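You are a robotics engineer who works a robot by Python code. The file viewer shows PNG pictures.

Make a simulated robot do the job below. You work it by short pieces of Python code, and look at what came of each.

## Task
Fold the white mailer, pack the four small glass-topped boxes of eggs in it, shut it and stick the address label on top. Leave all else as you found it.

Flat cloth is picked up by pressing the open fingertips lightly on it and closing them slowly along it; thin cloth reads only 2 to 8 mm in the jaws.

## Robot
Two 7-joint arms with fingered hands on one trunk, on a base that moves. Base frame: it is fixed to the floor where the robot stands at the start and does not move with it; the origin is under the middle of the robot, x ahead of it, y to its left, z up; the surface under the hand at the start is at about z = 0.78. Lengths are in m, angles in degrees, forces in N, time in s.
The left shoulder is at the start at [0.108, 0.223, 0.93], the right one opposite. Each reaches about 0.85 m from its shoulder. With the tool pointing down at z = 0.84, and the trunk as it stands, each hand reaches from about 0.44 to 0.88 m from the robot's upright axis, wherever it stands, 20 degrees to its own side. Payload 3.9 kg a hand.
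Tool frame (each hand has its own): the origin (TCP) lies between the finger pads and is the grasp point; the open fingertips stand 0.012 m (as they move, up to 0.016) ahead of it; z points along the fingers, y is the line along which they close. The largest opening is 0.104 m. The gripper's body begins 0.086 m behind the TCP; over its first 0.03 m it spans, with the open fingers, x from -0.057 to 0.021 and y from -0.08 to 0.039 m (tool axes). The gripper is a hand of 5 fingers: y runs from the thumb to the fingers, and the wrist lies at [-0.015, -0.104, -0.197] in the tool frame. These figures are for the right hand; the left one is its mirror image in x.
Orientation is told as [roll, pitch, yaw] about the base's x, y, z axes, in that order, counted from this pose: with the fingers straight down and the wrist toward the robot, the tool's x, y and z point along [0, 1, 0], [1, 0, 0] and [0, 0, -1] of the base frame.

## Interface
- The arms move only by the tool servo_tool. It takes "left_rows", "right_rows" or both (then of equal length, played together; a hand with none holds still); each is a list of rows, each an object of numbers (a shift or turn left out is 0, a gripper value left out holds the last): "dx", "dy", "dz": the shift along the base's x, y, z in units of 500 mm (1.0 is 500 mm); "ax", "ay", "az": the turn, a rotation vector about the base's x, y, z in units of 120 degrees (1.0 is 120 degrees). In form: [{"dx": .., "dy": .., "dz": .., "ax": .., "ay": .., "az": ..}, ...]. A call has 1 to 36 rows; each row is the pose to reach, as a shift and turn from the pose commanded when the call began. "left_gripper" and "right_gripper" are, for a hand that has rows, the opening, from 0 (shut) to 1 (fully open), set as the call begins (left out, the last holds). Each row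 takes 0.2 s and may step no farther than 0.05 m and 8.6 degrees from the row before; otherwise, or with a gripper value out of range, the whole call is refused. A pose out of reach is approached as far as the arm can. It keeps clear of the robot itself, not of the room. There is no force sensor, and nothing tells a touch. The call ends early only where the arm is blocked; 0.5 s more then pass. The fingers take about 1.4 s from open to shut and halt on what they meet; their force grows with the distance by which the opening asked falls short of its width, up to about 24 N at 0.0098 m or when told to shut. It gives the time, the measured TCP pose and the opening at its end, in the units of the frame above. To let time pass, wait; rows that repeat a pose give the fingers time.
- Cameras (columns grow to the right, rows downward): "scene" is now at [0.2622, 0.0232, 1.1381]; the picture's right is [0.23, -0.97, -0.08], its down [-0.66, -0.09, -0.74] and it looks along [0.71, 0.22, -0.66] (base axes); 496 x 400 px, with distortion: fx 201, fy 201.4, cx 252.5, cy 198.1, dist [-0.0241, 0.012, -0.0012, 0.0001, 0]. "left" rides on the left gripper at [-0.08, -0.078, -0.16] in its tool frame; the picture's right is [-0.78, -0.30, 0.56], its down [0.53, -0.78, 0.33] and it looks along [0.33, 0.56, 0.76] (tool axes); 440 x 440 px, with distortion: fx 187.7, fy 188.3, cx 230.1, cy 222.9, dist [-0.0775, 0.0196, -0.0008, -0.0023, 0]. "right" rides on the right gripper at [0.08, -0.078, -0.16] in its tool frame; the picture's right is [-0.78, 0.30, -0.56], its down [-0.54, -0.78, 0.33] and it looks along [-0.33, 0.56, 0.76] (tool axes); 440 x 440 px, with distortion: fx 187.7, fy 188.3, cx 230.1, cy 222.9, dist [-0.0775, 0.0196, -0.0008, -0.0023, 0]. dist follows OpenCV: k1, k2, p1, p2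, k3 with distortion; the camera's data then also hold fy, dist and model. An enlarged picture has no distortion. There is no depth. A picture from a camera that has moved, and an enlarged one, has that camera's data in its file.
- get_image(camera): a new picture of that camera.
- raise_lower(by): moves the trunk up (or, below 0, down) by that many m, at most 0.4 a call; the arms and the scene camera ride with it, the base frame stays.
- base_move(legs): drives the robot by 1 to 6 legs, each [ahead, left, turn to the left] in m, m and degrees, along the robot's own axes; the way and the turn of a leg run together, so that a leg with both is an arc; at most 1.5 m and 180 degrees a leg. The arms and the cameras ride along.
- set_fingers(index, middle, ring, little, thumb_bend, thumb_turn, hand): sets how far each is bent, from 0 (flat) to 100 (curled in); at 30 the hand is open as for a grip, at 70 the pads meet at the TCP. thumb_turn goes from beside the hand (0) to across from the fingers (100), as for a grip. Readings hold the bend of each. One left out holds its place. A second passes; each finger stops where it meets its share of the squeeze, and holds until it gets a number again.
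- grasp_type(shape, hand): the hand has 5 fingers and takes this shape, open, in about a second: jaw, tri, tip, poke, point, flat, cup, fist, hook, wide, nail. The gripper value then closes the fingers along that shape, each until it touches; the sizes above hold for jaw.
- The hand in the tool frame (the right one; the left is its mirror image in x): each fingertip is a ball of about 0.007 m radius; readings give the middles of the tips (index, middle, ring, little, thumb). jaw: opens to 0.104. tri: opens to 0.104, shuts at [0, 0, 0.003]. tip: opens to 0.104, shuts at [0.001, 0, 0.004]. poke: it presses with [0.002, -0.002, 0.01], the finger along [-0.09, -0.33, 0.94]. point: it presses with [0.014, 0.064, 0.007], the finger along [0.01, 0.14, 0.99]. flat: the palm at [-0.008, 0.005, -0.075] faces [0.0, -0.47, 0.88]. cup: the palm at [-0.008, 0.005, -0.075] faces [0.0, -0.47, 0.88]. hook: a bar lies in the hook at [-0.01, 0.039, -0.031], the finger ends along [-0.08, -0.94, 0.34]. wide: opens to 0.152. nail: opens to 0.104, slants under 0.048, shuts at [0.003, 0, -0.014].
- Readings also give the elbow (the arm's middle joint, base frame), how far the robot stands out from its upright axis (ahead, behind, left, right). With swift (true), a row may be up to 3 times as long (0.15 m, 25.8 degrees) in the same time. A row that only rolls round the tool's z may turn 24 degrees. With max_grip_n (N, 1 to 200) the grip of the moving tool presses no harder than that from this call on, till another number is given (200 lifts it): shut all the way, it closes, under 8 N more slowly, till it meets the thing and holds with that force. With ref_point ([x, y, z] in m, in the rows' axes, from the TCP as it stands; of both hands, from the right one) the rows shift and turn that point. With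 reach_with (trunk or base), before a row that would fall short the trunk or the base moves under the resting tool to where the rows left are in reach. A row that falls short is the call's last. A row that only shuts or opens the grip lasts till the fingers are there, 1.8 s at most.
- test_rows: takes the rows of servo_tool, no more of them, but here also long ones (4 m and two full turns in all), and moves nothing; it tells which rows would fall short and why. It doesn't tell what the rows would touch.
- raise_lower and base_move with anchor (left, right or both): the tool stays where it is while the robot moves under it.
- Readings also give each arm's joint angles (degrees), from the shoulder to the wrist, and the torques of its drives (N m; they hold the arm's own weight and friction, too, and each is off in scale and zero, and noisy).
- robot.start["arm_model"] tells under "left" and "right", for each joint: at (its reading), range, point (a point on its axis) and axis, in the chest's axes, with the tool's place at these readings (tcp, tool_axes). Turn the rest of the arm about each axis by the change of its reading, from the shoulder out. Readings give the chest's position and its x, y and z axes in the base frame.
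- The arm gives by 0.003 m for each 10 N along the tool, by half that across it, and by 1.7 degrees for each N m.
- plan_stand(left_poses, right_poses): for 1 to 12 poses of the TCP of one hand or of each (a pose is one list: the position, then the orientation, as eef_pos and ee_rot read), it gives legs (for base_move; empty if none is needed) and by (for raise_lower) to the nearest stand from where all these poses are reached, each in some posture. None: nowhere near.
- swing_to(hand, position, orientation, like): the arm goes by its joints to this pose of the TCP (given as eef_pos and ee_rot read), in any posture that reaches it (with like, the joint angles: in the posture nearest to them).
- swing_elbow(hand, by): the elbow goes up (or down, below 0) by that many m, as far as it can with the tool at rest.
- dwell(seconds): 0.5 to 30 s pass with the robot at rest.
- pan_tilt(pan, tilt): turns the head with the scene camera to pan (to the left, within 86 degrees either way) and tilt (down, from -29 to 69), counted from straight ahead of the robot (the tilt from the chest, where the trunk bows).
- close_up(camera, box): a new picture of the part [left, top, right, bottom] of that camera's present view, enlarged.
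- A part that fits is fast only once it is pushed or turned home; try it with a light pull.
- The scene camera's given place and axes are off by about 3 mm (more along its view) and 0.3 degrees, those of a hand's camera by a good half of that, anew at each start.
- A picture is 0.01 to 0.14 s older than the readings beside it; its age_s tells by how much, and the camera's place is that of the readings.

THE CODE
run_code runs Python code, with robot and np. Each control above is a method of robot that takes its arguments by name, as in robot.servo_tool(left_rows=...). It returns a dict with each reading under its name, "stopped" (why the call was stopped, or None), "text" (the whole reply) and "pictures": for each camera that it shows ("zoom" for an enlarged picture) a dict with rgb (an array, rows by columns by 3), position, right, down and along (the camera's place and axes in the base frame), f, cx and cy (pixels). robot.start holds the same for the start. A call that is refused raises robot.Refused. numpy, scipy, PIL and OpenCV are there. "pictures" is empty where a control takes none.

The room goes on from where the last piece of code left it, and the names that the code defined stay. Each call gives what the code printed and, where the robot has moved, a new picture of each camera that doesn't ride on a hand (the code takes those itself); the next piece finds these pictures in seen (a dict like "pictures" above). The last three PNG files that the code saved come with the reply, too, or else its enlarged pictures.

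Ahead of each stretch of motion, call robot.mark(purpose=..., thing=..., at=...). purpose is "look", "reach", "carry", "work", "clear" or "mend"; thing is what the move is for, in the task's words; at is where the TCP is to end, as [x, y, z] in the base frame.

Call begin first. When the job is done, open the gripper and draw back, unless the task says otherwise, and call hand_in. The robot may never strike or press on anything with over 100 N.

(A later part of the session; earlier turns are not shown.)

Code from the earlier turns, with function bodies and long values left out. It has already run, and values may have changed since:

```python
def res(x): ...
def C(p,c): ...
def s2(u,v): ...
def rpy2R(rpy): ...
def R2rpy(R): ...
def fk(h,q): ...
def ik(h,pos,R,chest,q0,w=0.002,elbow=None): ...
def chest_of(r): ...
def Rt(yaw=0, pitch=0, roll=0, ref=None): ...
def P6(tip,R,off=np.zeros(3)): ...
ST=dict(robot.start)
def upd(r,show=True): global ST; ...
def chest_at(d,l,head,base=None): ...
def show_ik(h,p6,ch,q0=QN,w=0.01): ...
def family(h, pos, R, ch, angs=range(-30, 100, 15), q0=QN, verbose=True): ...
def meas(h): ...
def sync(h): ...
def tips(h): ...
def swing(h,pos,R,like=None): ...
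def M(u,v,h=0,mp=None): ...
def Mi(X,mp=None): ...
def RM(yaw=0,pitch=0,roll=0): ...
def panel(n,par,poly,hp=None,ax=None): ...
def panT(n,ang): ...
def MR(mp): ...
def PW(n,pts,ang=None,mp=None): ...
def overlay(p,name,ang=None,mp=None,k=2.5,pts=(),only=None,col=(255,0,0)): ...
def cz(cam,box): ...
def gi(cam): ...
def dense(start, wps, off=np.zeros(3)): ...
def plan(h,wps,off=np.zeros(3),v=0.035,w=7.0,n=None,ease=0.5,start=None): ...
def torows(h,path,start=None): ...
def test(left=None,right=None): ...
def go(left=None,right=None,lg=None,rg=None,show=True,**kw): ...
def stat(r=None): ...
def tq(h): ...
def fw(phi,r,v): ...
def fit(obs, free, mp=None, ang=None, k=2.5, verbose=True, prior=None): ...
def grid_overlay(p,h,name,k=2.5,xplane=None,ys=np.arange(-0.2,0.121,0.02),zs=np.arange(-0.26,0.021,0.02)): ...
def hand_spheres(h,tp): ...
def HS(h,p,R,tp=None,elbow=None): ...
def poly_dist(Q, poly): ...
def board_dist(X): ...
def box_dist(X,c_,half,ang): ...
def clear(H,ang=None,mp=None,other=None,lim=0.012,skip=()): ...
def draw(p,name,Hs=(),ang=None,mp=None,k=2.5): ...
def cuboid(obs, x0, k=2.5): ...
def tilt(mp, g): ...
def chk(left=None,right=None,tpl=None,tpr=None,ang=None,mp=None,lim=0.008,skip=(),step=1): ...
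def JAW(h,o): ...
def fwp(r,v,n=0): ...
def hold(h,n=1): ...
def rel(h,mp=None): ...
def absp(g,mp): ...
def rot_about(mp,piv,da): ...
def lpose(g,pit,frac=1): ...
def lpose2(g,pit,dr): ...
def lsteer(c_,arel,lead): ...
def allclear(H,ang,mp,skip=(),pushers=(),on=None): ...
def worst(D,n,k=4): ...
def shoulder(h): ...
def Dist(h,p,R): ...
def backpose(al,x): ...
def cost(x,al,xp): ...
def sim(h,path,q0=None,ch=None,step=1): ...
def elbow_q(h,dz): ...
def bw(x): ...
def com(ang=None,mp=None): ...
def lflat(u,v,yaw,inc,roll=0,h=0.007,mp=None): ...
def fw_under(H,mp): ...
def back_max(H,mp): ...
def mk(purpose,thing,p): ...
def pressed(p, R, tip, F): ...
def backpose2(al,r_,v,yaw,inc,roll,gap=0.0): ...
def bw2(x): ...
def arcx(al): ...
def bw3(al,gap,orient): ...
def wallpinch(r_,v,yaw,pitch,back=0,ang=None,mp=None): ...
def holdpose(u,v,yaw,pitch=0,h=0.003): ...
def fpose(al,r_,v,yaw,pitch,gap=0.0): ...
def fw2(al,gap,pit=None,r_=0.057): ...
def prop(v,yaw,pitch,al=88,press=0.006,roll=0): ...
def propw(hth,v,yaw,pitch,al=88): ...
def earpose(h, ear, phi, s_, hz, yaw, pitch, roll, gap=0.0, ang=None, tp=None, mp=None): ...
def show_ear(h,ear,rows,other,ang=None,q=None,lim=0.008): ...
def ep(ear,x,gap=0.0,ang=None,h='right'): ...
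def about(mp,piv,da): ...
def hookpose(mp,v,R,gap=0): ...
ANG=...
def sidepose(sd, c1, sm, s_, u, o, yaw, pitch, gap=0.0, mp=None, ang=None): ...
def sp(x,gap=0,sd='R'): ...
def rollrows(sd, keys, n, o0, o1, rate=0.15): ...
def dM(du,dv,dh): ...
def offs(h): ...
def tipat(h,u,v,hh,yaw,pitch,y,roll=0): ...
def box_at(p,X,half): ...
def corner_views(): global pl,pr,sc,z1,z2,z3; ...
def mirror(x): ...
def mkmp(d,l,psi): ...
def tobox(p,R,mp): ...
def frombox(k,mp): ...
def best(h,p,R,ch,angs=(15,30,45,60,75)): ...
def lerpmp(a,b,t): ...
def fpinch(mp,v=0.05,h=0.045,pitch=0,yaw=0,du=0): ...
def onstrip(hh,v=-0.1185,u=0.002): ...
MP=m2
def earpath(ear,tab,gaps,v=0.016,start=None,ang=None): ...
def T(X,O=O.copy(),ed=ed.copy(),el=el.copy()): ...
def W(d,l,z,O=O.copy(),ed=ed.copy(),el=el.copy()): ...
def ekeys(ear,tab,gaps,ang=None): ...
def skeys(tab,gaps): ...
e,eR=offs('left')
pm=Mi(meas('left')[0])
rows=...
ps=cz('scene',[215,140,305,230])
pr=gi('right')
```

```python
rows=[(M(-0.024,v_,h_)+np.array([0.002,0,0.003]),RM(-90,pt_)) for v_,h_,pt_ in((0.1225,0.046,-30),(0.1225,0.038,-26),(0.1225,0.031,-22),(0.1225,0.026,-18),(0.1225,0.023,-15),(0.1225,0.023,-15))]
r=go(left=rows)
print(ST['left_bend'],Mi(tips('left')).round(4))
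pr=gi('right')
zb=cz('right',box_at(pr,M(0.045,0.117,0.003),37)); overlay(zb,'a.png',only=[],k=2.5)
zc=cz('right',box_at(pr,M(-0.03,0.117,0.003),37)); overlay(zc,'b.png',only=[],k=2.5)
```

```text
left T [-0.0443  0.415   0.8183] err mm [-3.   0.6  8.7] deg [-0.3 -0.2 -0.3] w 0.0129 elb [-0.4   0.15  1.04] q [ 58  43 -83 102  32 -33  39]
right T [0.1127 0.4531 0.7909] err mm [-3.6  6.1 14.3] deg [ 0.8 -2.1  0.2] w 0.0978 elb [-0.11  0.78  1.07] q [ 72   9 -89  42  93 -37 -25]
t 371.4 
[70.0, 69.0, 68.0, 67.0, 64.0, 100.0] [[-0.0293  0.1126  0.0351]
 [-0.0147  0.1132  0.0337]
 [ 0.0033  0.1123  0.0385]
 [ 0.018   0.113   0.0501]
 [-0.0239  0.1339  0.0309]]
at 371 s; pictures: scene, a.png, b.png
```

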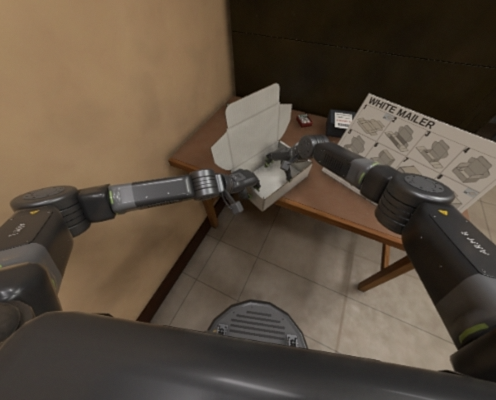

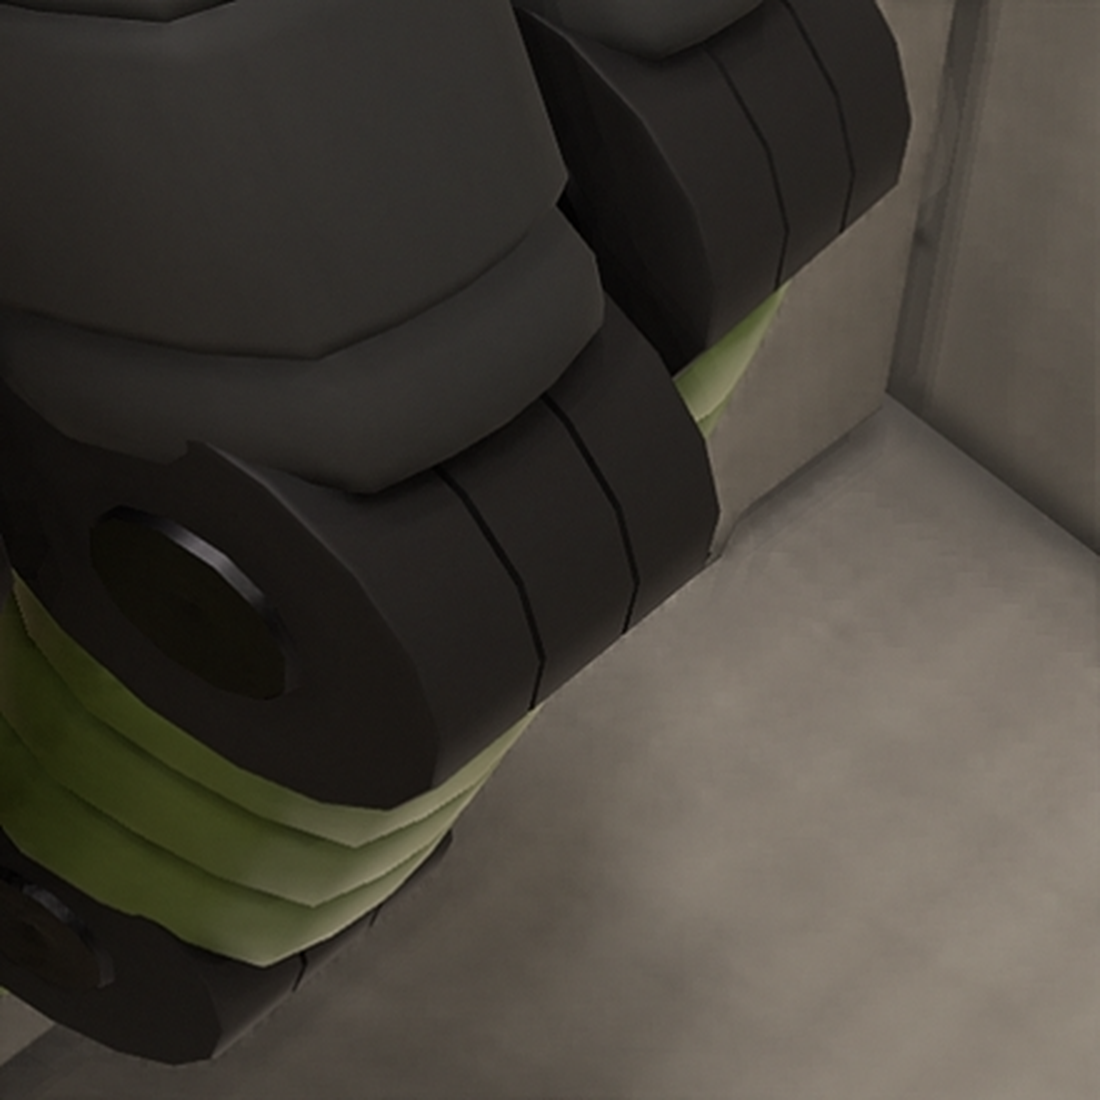

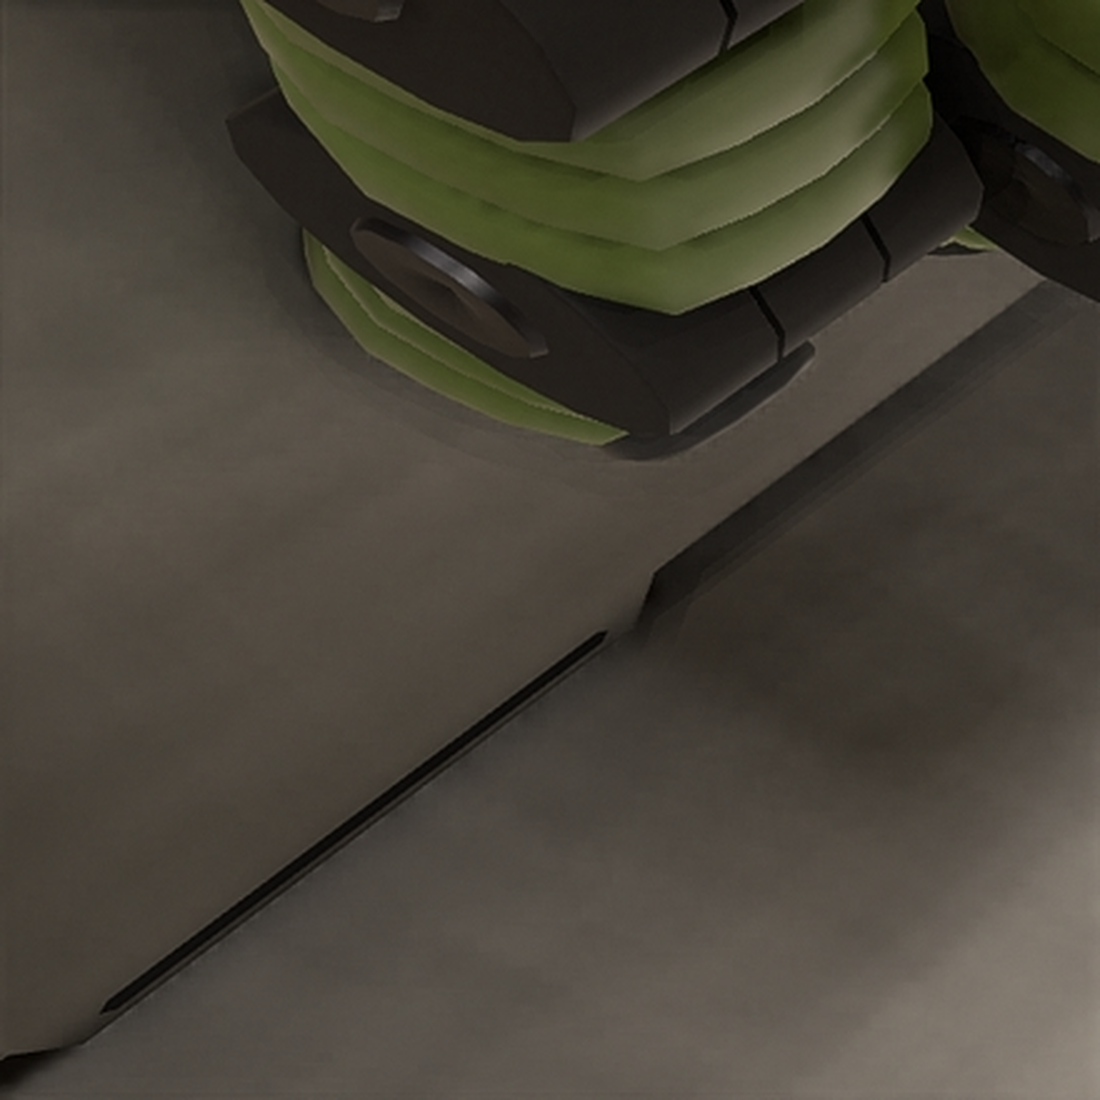

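```python
rows=[(M(-0.024,v_,h_)+np.array([0.002,0,0.003]),RM(-90,pt_)) for v_,h_,pt_ in((0.1215,0.030,-17),(0.1205,0.038,-20),(0.120,0.044,-23),(0.120,0.048,-26),(0.120,0.050,-28),(0.120,0.050,-28),(0.120,0.050,-28))]
r=go(left=rows,lg=0.0)
print(ST['left_bend'],Mi(tips('left')).round(4))
pr=gi('right')
zb=cz('right',box_at(pr,M(0.045,0.117,0.003),37)); overlay(zb,'a.png',only=[],k=2.5)
zc=cz('right',box_at(pr,M(-0.03,0.117,0.003),37)); overlay(zc,'b.png',only=[],k=2.5)
```

```text
left T [-0.0427  0.4131  0.8262] err mm [ -2.8   3.6 -10.4] deg [ 1.2  1.6 -0.3] w 0.0084 elb [-0.44  0.15  1.01] q [ 48  46 -74 105  16 -25  46]
right T [0.1144 0.4532 0.7941] err mm [-2.   5.5 17.5] deg [ 0.9 -1.6  0.2] w 0.0986 elb [-0.11  0.77  1.07] q [ 72   9 -89  43  93 -38 -24]
t 373.3 
[70.0, 69.0, 68.0, 64.0, 64.0, 100.0] [[-0.026   0.1146  0.0431]
 [-0.0108  0.1144  0.0426]
 [ 0.0053  0.114   0.048 ]
 [ 0.0209  0.1125  0.0606]
 [-0.0218  0.1328  0.035 ]]
at 373 s; pictures: scene, a.png, b.png
```

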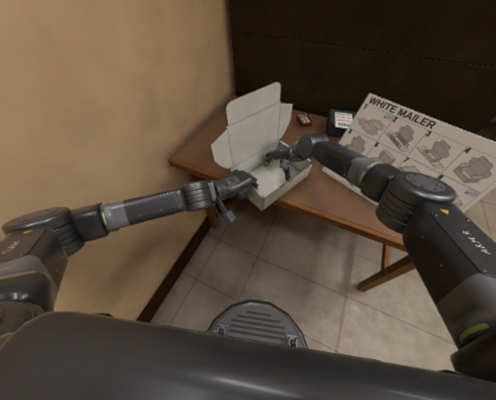

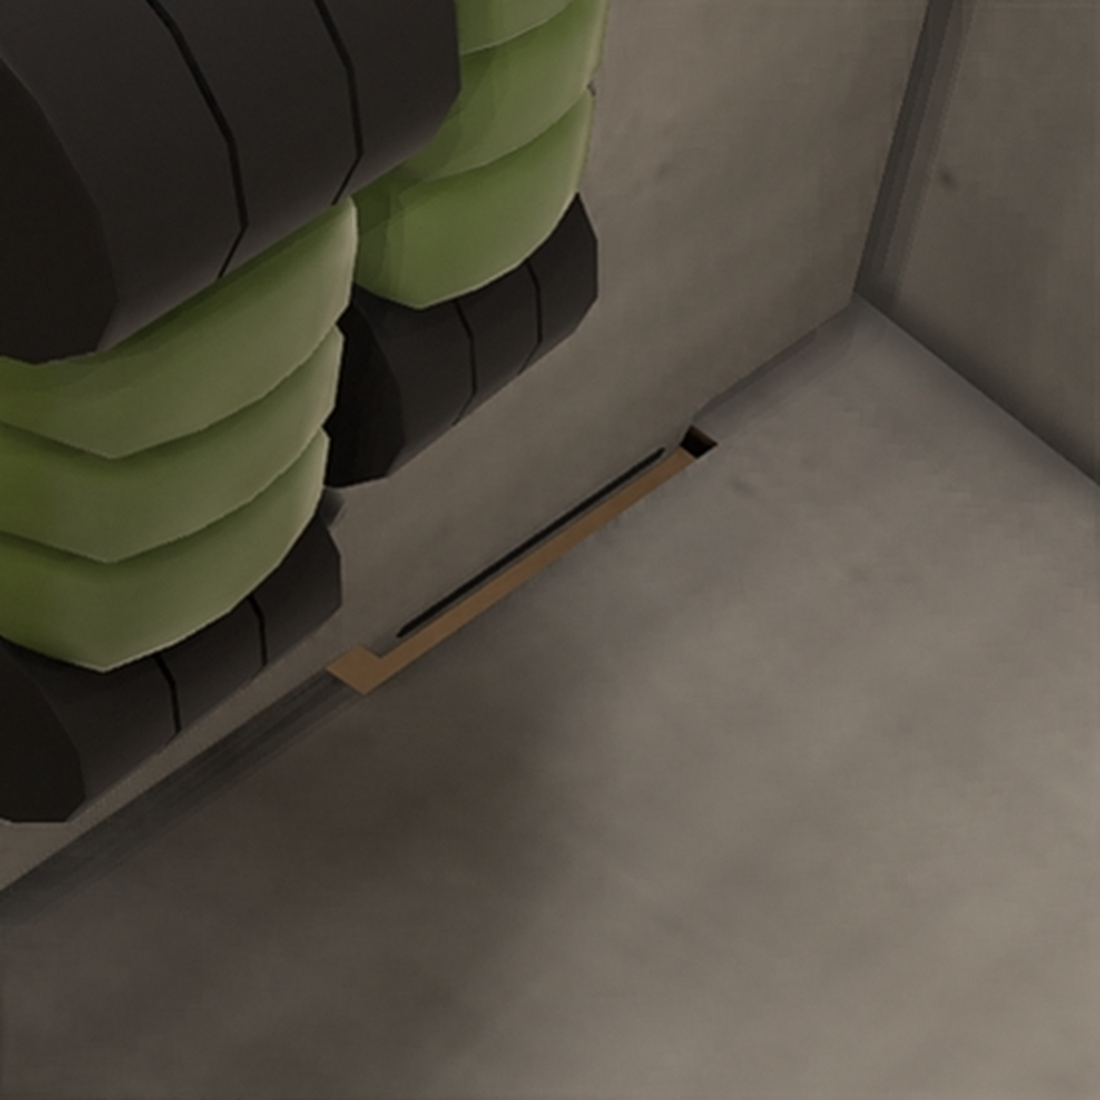

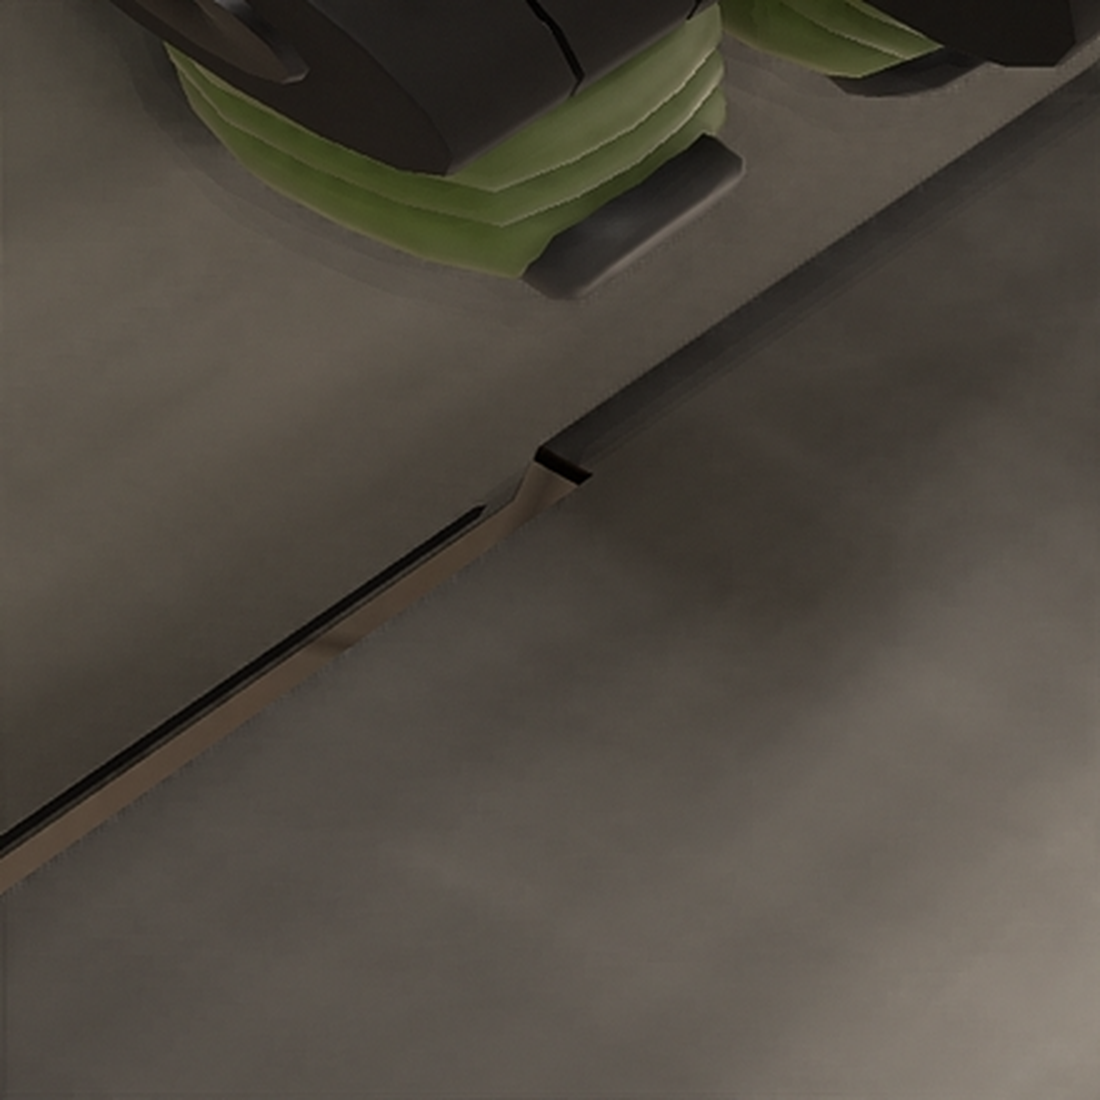

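```python
rows=[(M(-0.024,v_,h_)+np.array([0.002,0,0.003]),RM(-90,pt_)) for v_,h_,pt_ in((0.120,0.044,-26),(0.1205,0.036,-22),(0.121,0.029,-17),(0.121,0.023,-12),(0.121,0.020,-8),(0.121,0.020,-8))]
r=go(left=rows)
print(ST['left_bend'],Mi(tips('left')).round(4))
pr=gi('right')
zb=cz('right',box_at(pr,M(0.045,0.117,0.003),37)); overlay(zb,'a.png',only=[],k=2.5)
zc=cz('right',box_at(pr,M(-0.03,0.117,0.003),37)); overlay(zc,'b.png',only=[],k=2.5)
```

```text
left T [-0.042   0.4155  0.8171] err mm [-2.1  0.5 10.5] deg [-0.5 -0.3  0.1] w 0.0091 elb [-0.38  0.15  1.06] q [ 65  40 -88 100  41 -39  36]
right T [0.1131 0.453  0.792 ] err mm [-3.2  6.  15.4] deg [ 0.5 -1.9  0.1] w 0.0991 elb [-0.11  0.77  1.07] q [ 72   9 -89  41  93 -38 -25]
t 375.0 
[71.0, 70.0, 70.0, 69.0, 64.0, 100.0] [[-0.029   0.1133  0.032 ]
 [-0.0124  0.1137  0.0316]
 [ 0.0037  0.1134  0.0355]
 [ 0.0184  0.1122  0.0489]
 [-0.0241  0.1316  0.0314]]
at 375 s; pictures: scene, a.png, b.png
```

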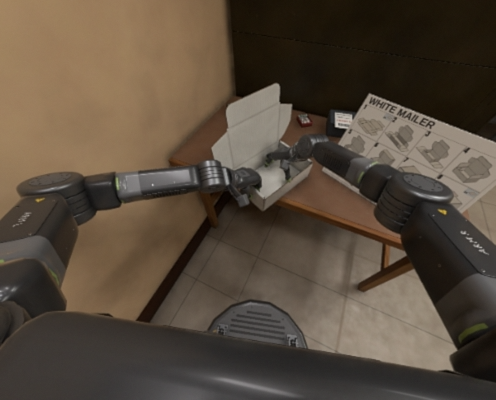

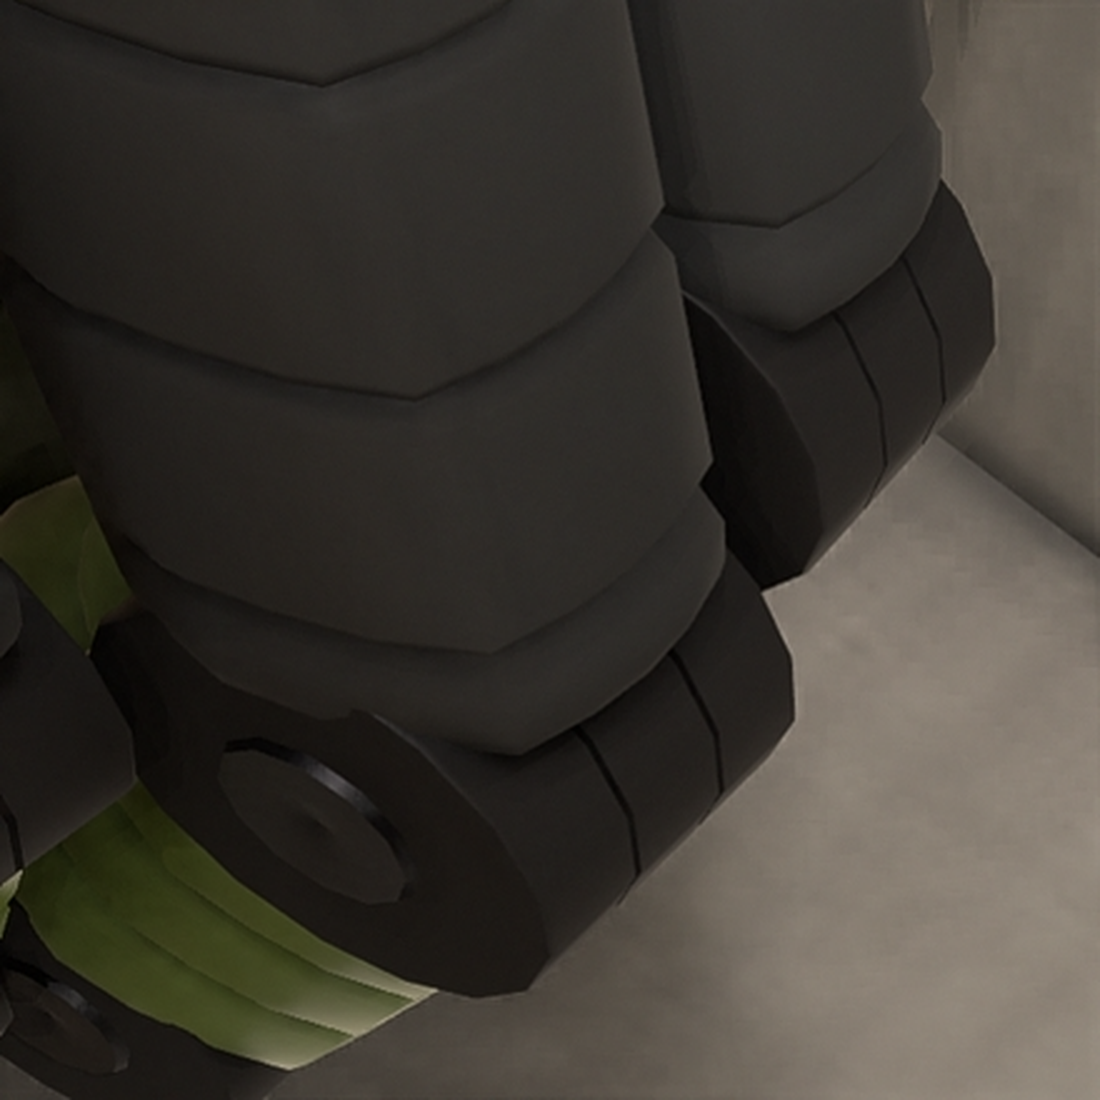

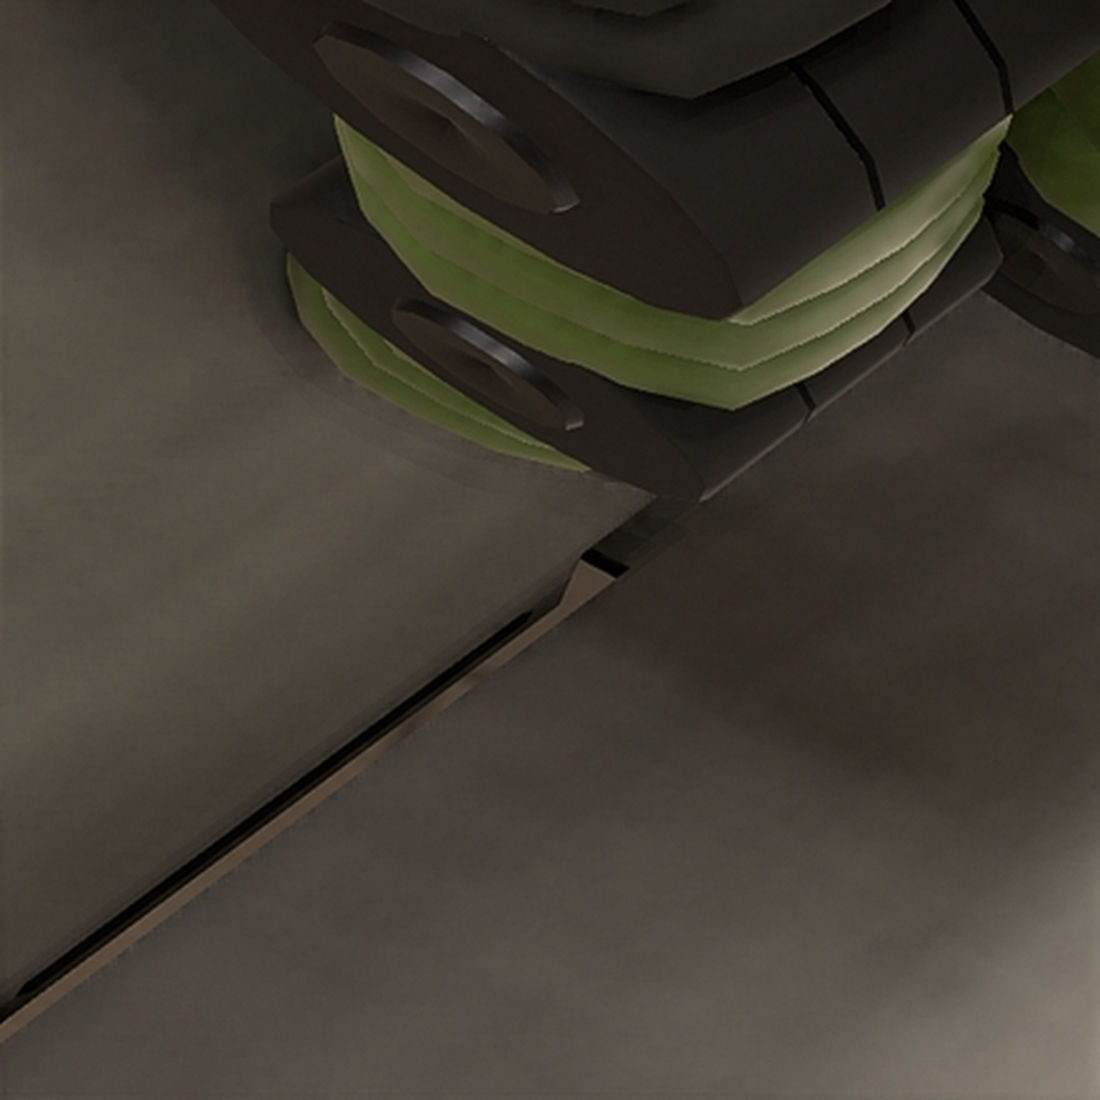

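```python
sg=np.array([0.002,0,0.003])
rows=[(M(-0.024,0.1215,h_)+sg,RM(-90,pt_)) for h_,pt_ in((0.030,-8),(0.034,-8),(0.042,-7),(0.060,-6),(0.078,-5))]
r=go(left=rows,lg=0.45)
print(ST['left_bend'],Mi(tips('left')).round(4))
pr=gi('right')
zb=cz('right',box_at(pr,M(0.045,0.117,0.003),37)); overlay(zb,'a.png',only=[],k=2.5)
zc=cz('right',box_at(pr,M(-0.03,0.117,0.003),37)); overlay(zc,'b.png',only=[],k=2.5)
ps=cz('scene',[215,140,305,230]); overlay(ps,'c.png',ANG,MP,k=2.5,only=['outL','inL','stL','front','back'])
```

```text
left T [-0.043   0.412   0.8607] err mm [-1.7  3.8 -3.9] deg [0.3 0.2 0. ] w 0.046 elb [-0.37  0.15  1.1 ] q [ 72  41 -88 103  51 -46  34]
right T [0.1157 0.4508 0.7924] err mm [ 0.   7.4 15.8] deg [ 0.9 -1.9  0.1] w 0.1035 elb [-0.11  0.77  1.07] q [ 72   9 -89  42  93 -37 -25]
t 376.6 
[52.0, 52.0, 52.0, 52.0, 52.0, 100.0] [[-0.0272  0.0936  0.0761]
 [-0.0096  0.0939  0.0761]
 [ 0.0062  0.0923  0.0797]
 [ 0.0213  0.0914  0.092 ]
 [-0.0208  0.1558  0.0714]]
at 377 s; pictures: scene, a.png, b.png, c.png
```

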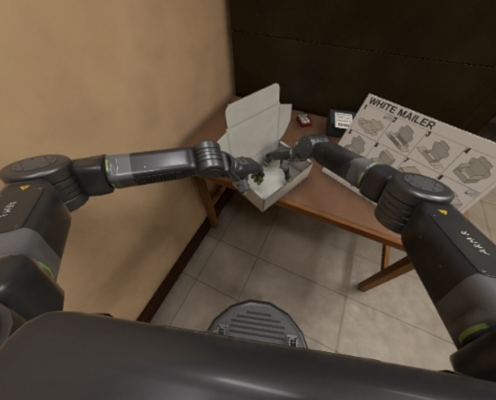

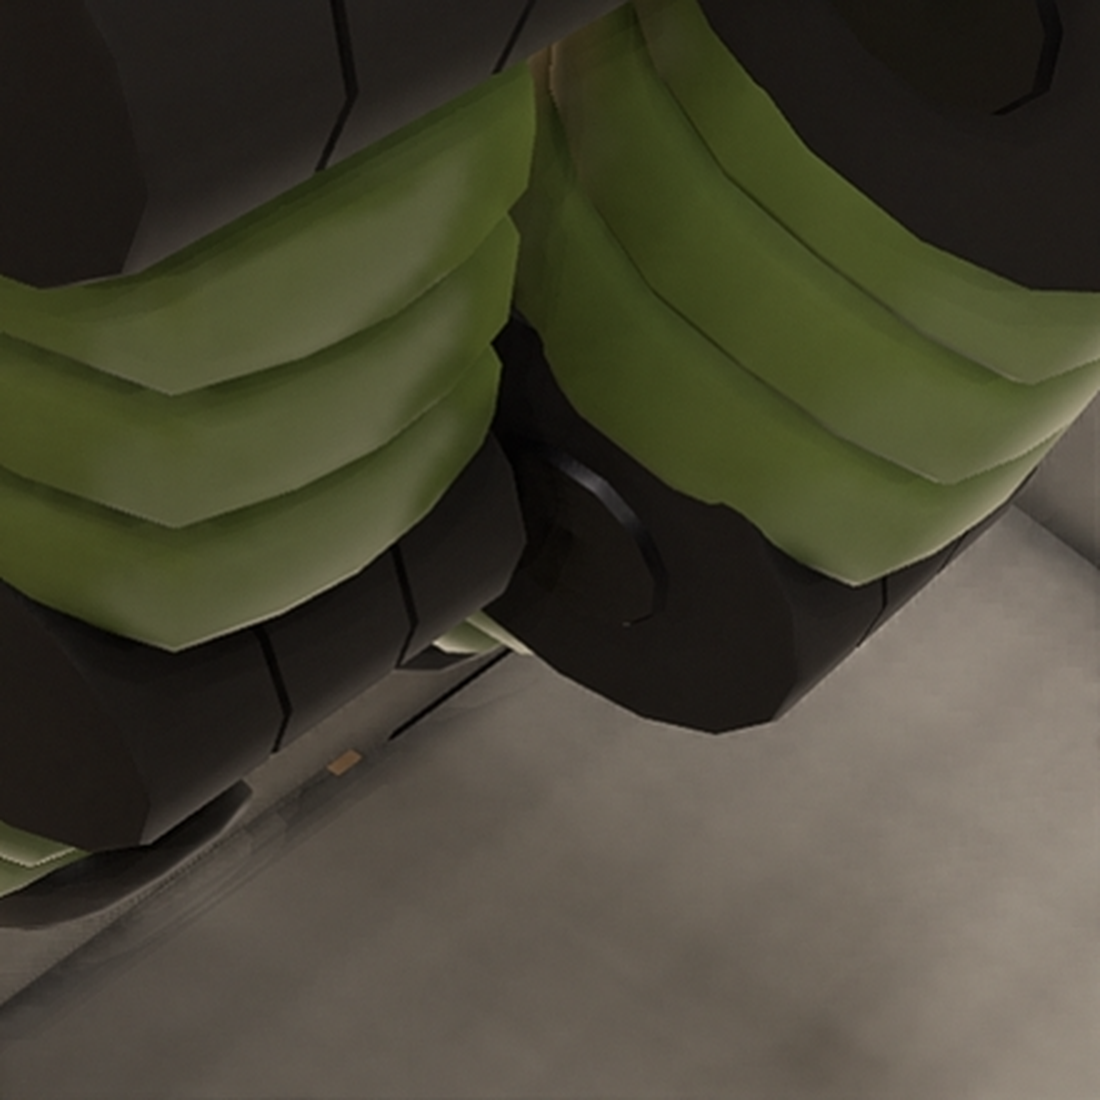

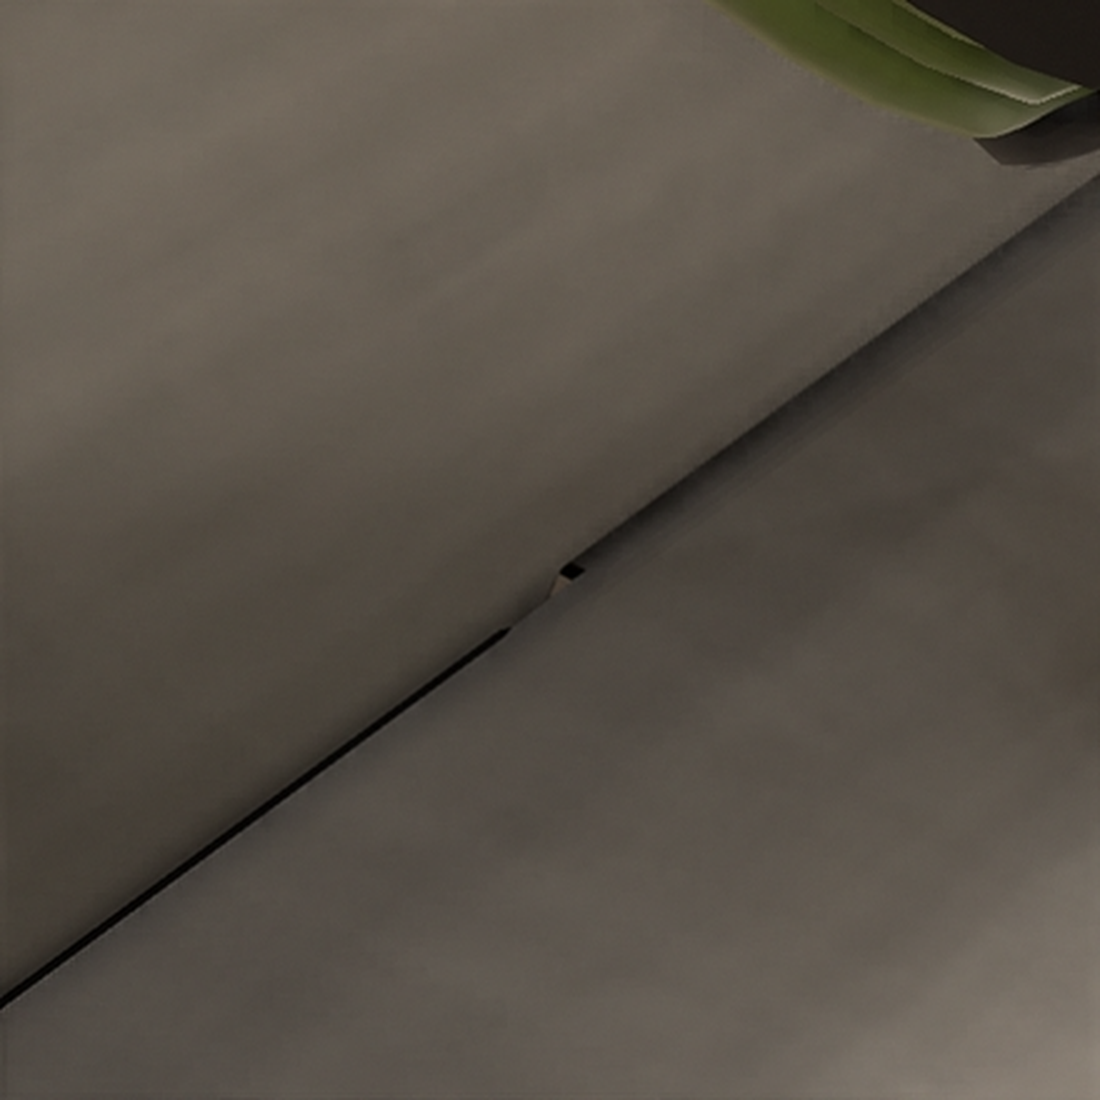

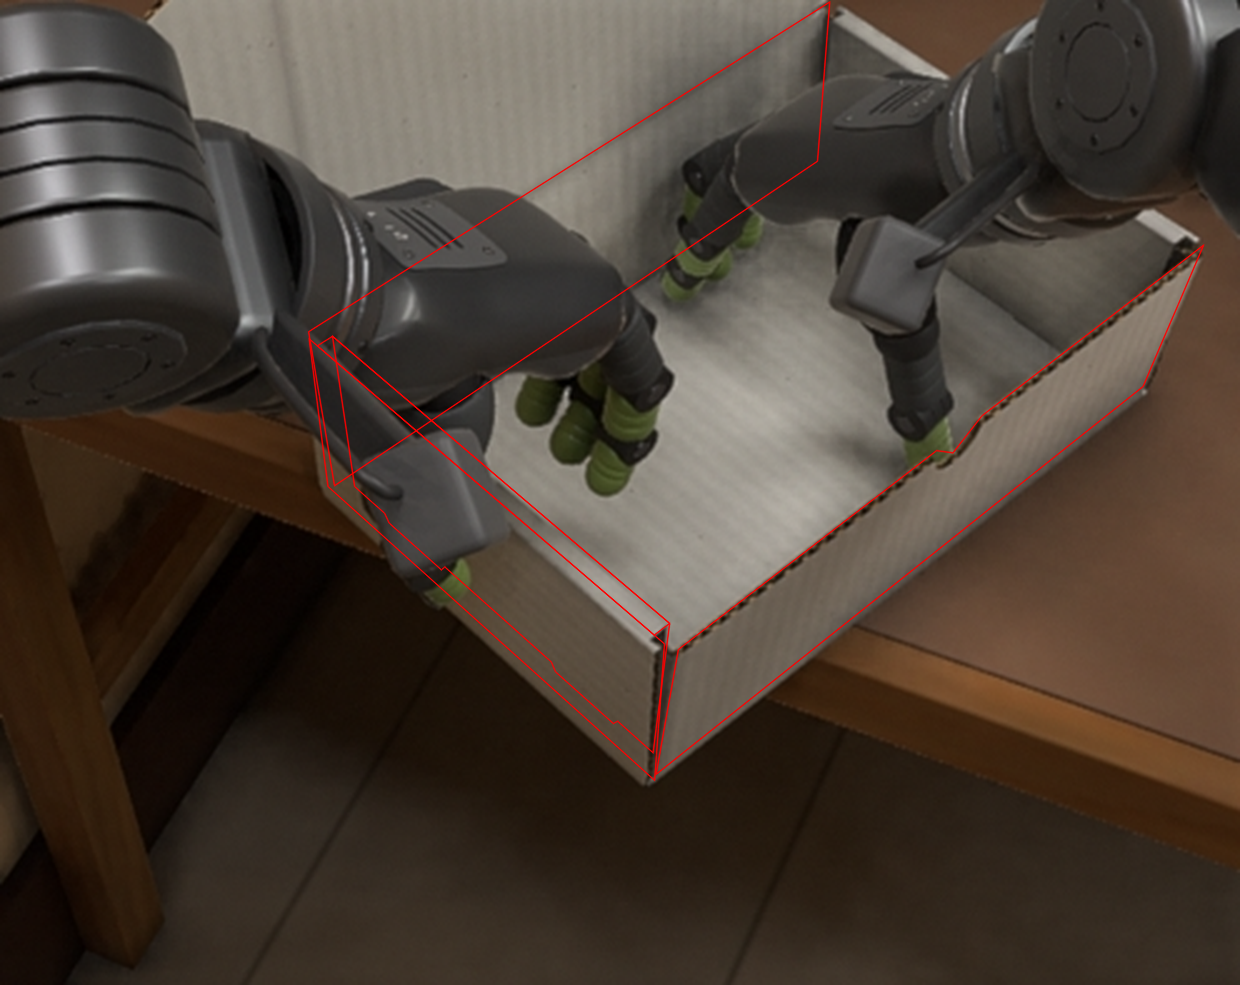

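```python
Rl=RM(-90,-4); tpl_=np.array(ST['left_fingertips'][1]); print(tpl_)
e,_=offs('left')
def onL(hh,v=0.1235,u=0.012): return M(u,v,hh)-Rl@tpl_-e*np.array([1,1,0.7]),Rl
Lp=plan('left',[onL(0.094,0.100,0.0),onL(0.096),onL(0.086)],v=0.016)+[onL(0.078),onL(0.071),onL(0.069)]
mk('work','top of the left side wall, tabs into slots',Lp[-1][0])
r=go(left=Lp)
print(Mi(tips('left')).round(4))
pr=gi('right')
zb=cz('right',box_at(pr,M(0.045,0.117,0.003),37)); overlay(zb,'a.png',only=[],k=2.5)
zc=cz('right',box_at(pr,M(-0.03,0.117,0.003),37)); overlay(zc,'b.png',only=[],k=2.5)
ps=cz('scene',[215,140,305,230]); overlay(ps,'c.png',ANG,MP,k=2.5,only=['outL','inL','stL','front','back'])
```

```text
[0.0113 0.0296 0.0034]
left T [-0.0593  0.3843  0.8658] err mm [-0.4 -0.5  9.1] deg [-0.9 -1.4 -0. ] w 0.0458 elb [-0.39  0.13  1.1 ] q [ 71  46 -87 106  52 -44  31]
right T [0.1136 0.4533 0.7926] err mm [-2.8  5.6 16. ] deg [ 0.7 -1.9 -0.1] w 0.0988 elb [-0.11  0.78  1.07] q [ 72   8 -89  42  93 -37 -25]
t 378.7 
[[-0.0077  0.1204  0.0808]
 [ 0.0093  0.1215  0.0839]
 [ 0.0253  0.1182  0.0854]
 [ 0.0404  0.1175  0.0977]
 [-0.0016  0.1816  0.0759]]
at 379 s; pictures: scene, a.png, b.png, c.png
```

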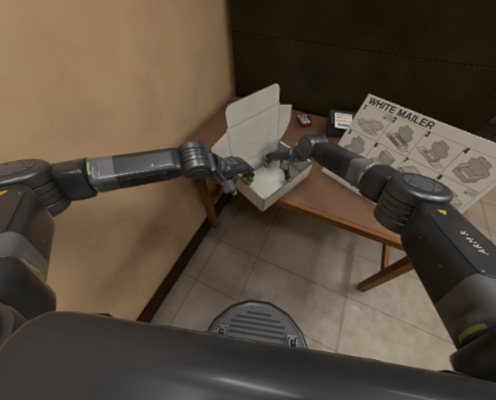

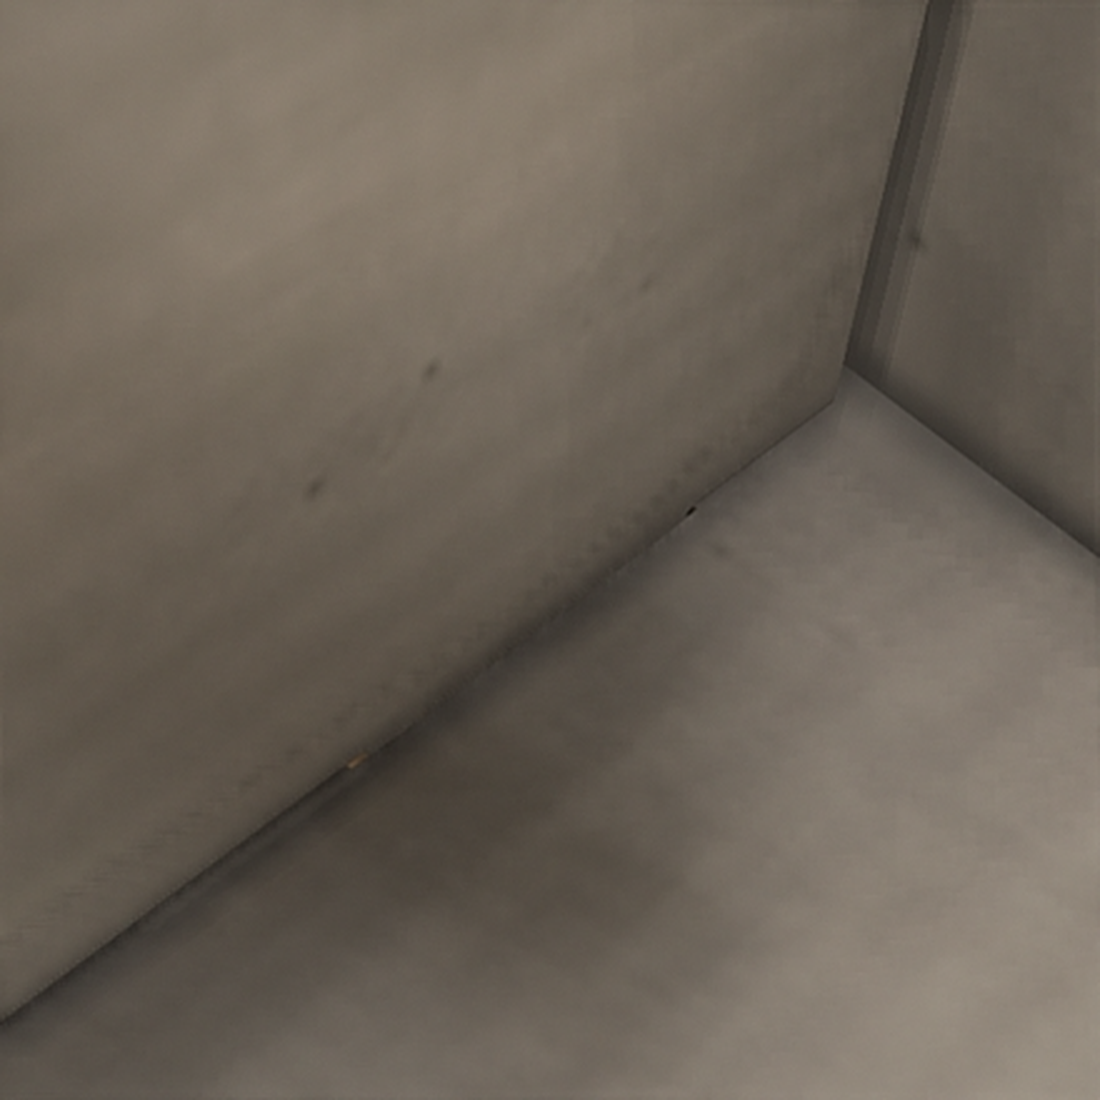

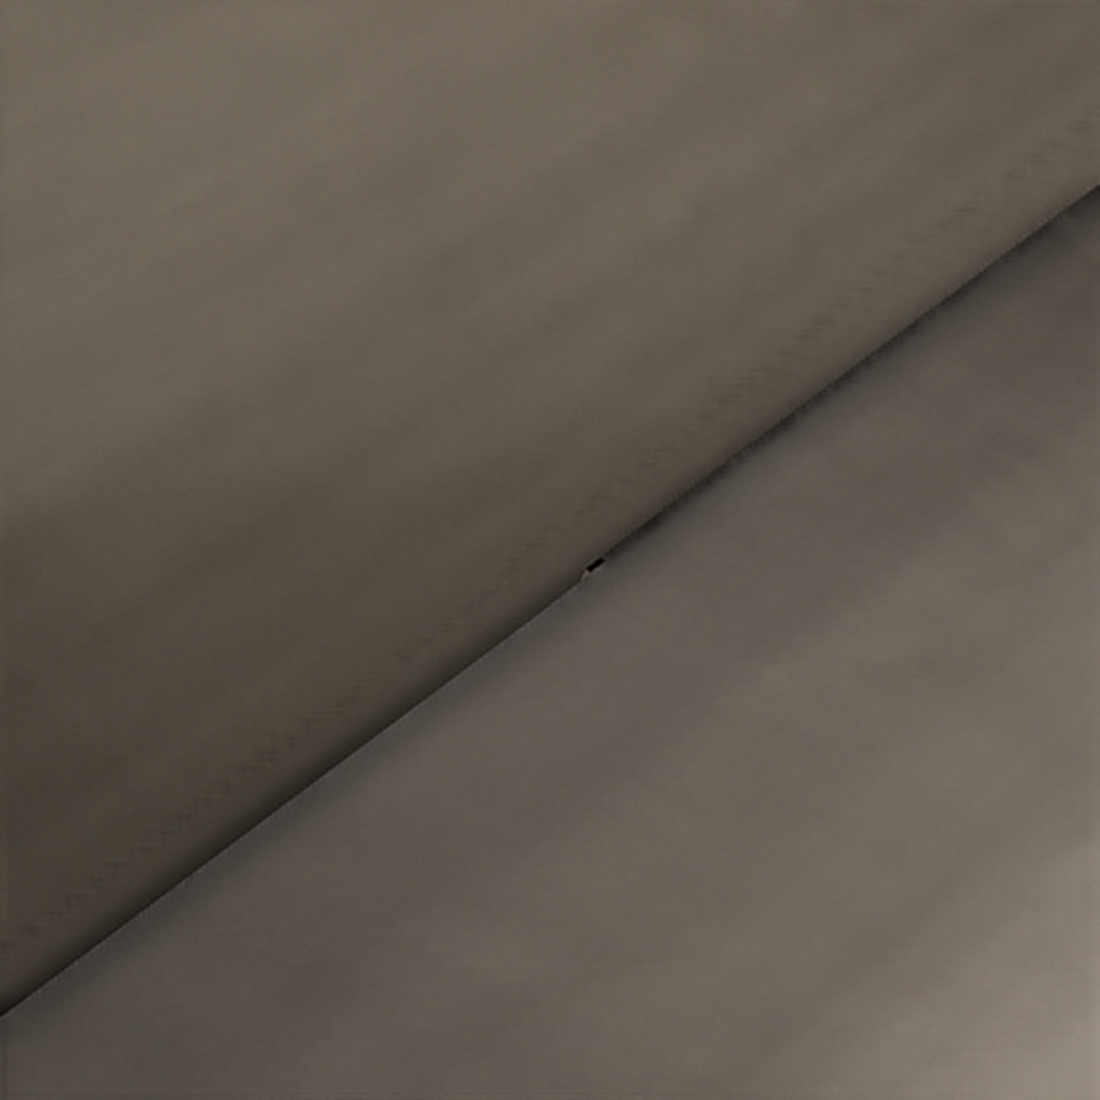

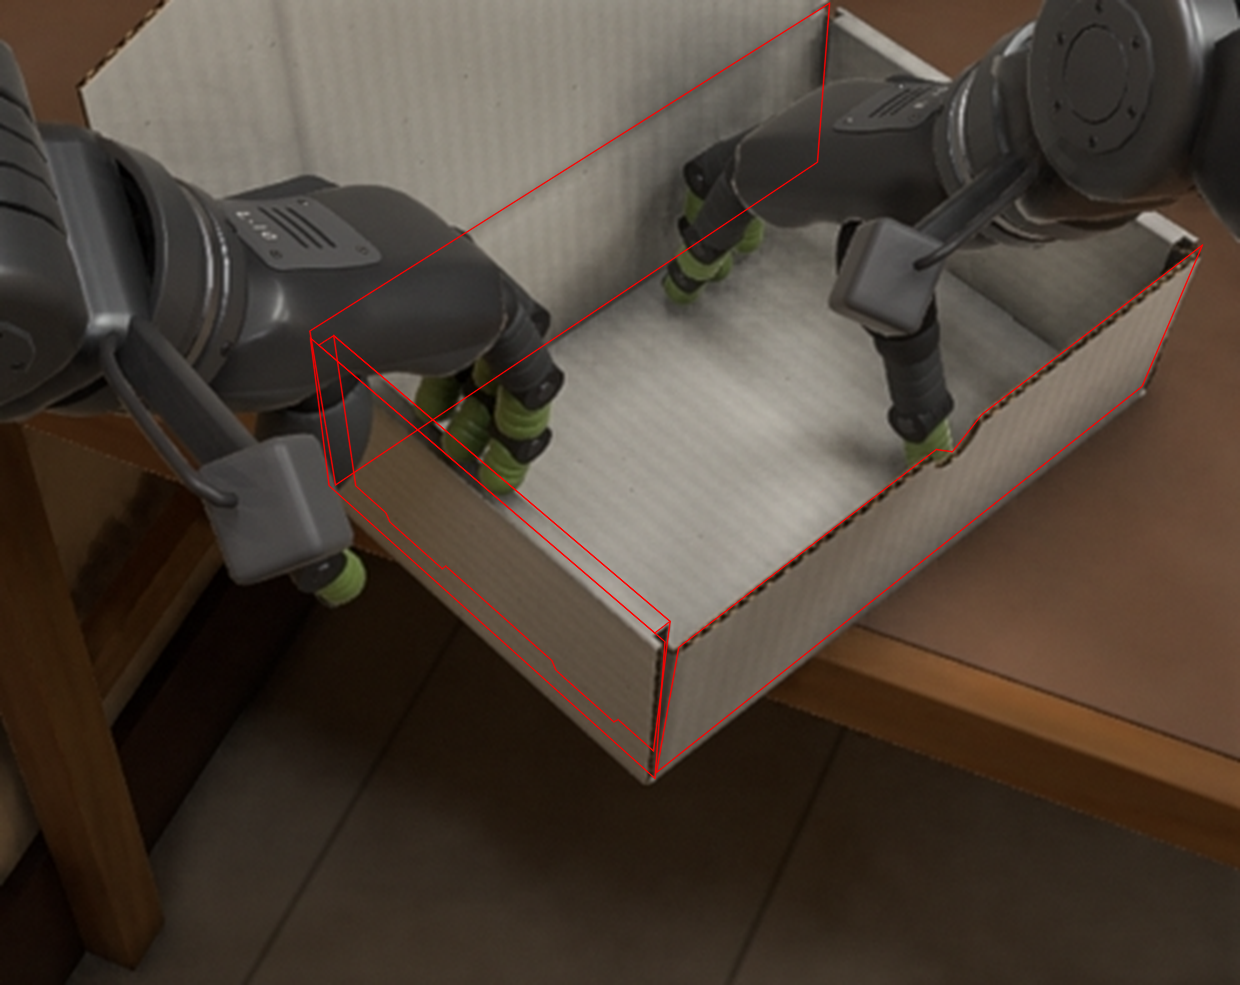

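```python
pl=gi('left'); sc=gi('scene')
overlay(pl,'a.png',only=[],k=2.5)
zb=cz('left',box_at(pl,M(-0.03,-0.117,0.003),37)); overlay(zb,'b.png',only=[],k=2.5)
zc=cz('right',box_at(pr,M(-0.045,-0.117,0.003),37)); overlay(zc,'c.png',only=[],k=2.5)
```

```text
at 379 s; pictures: a.png, b.png, c.png
```

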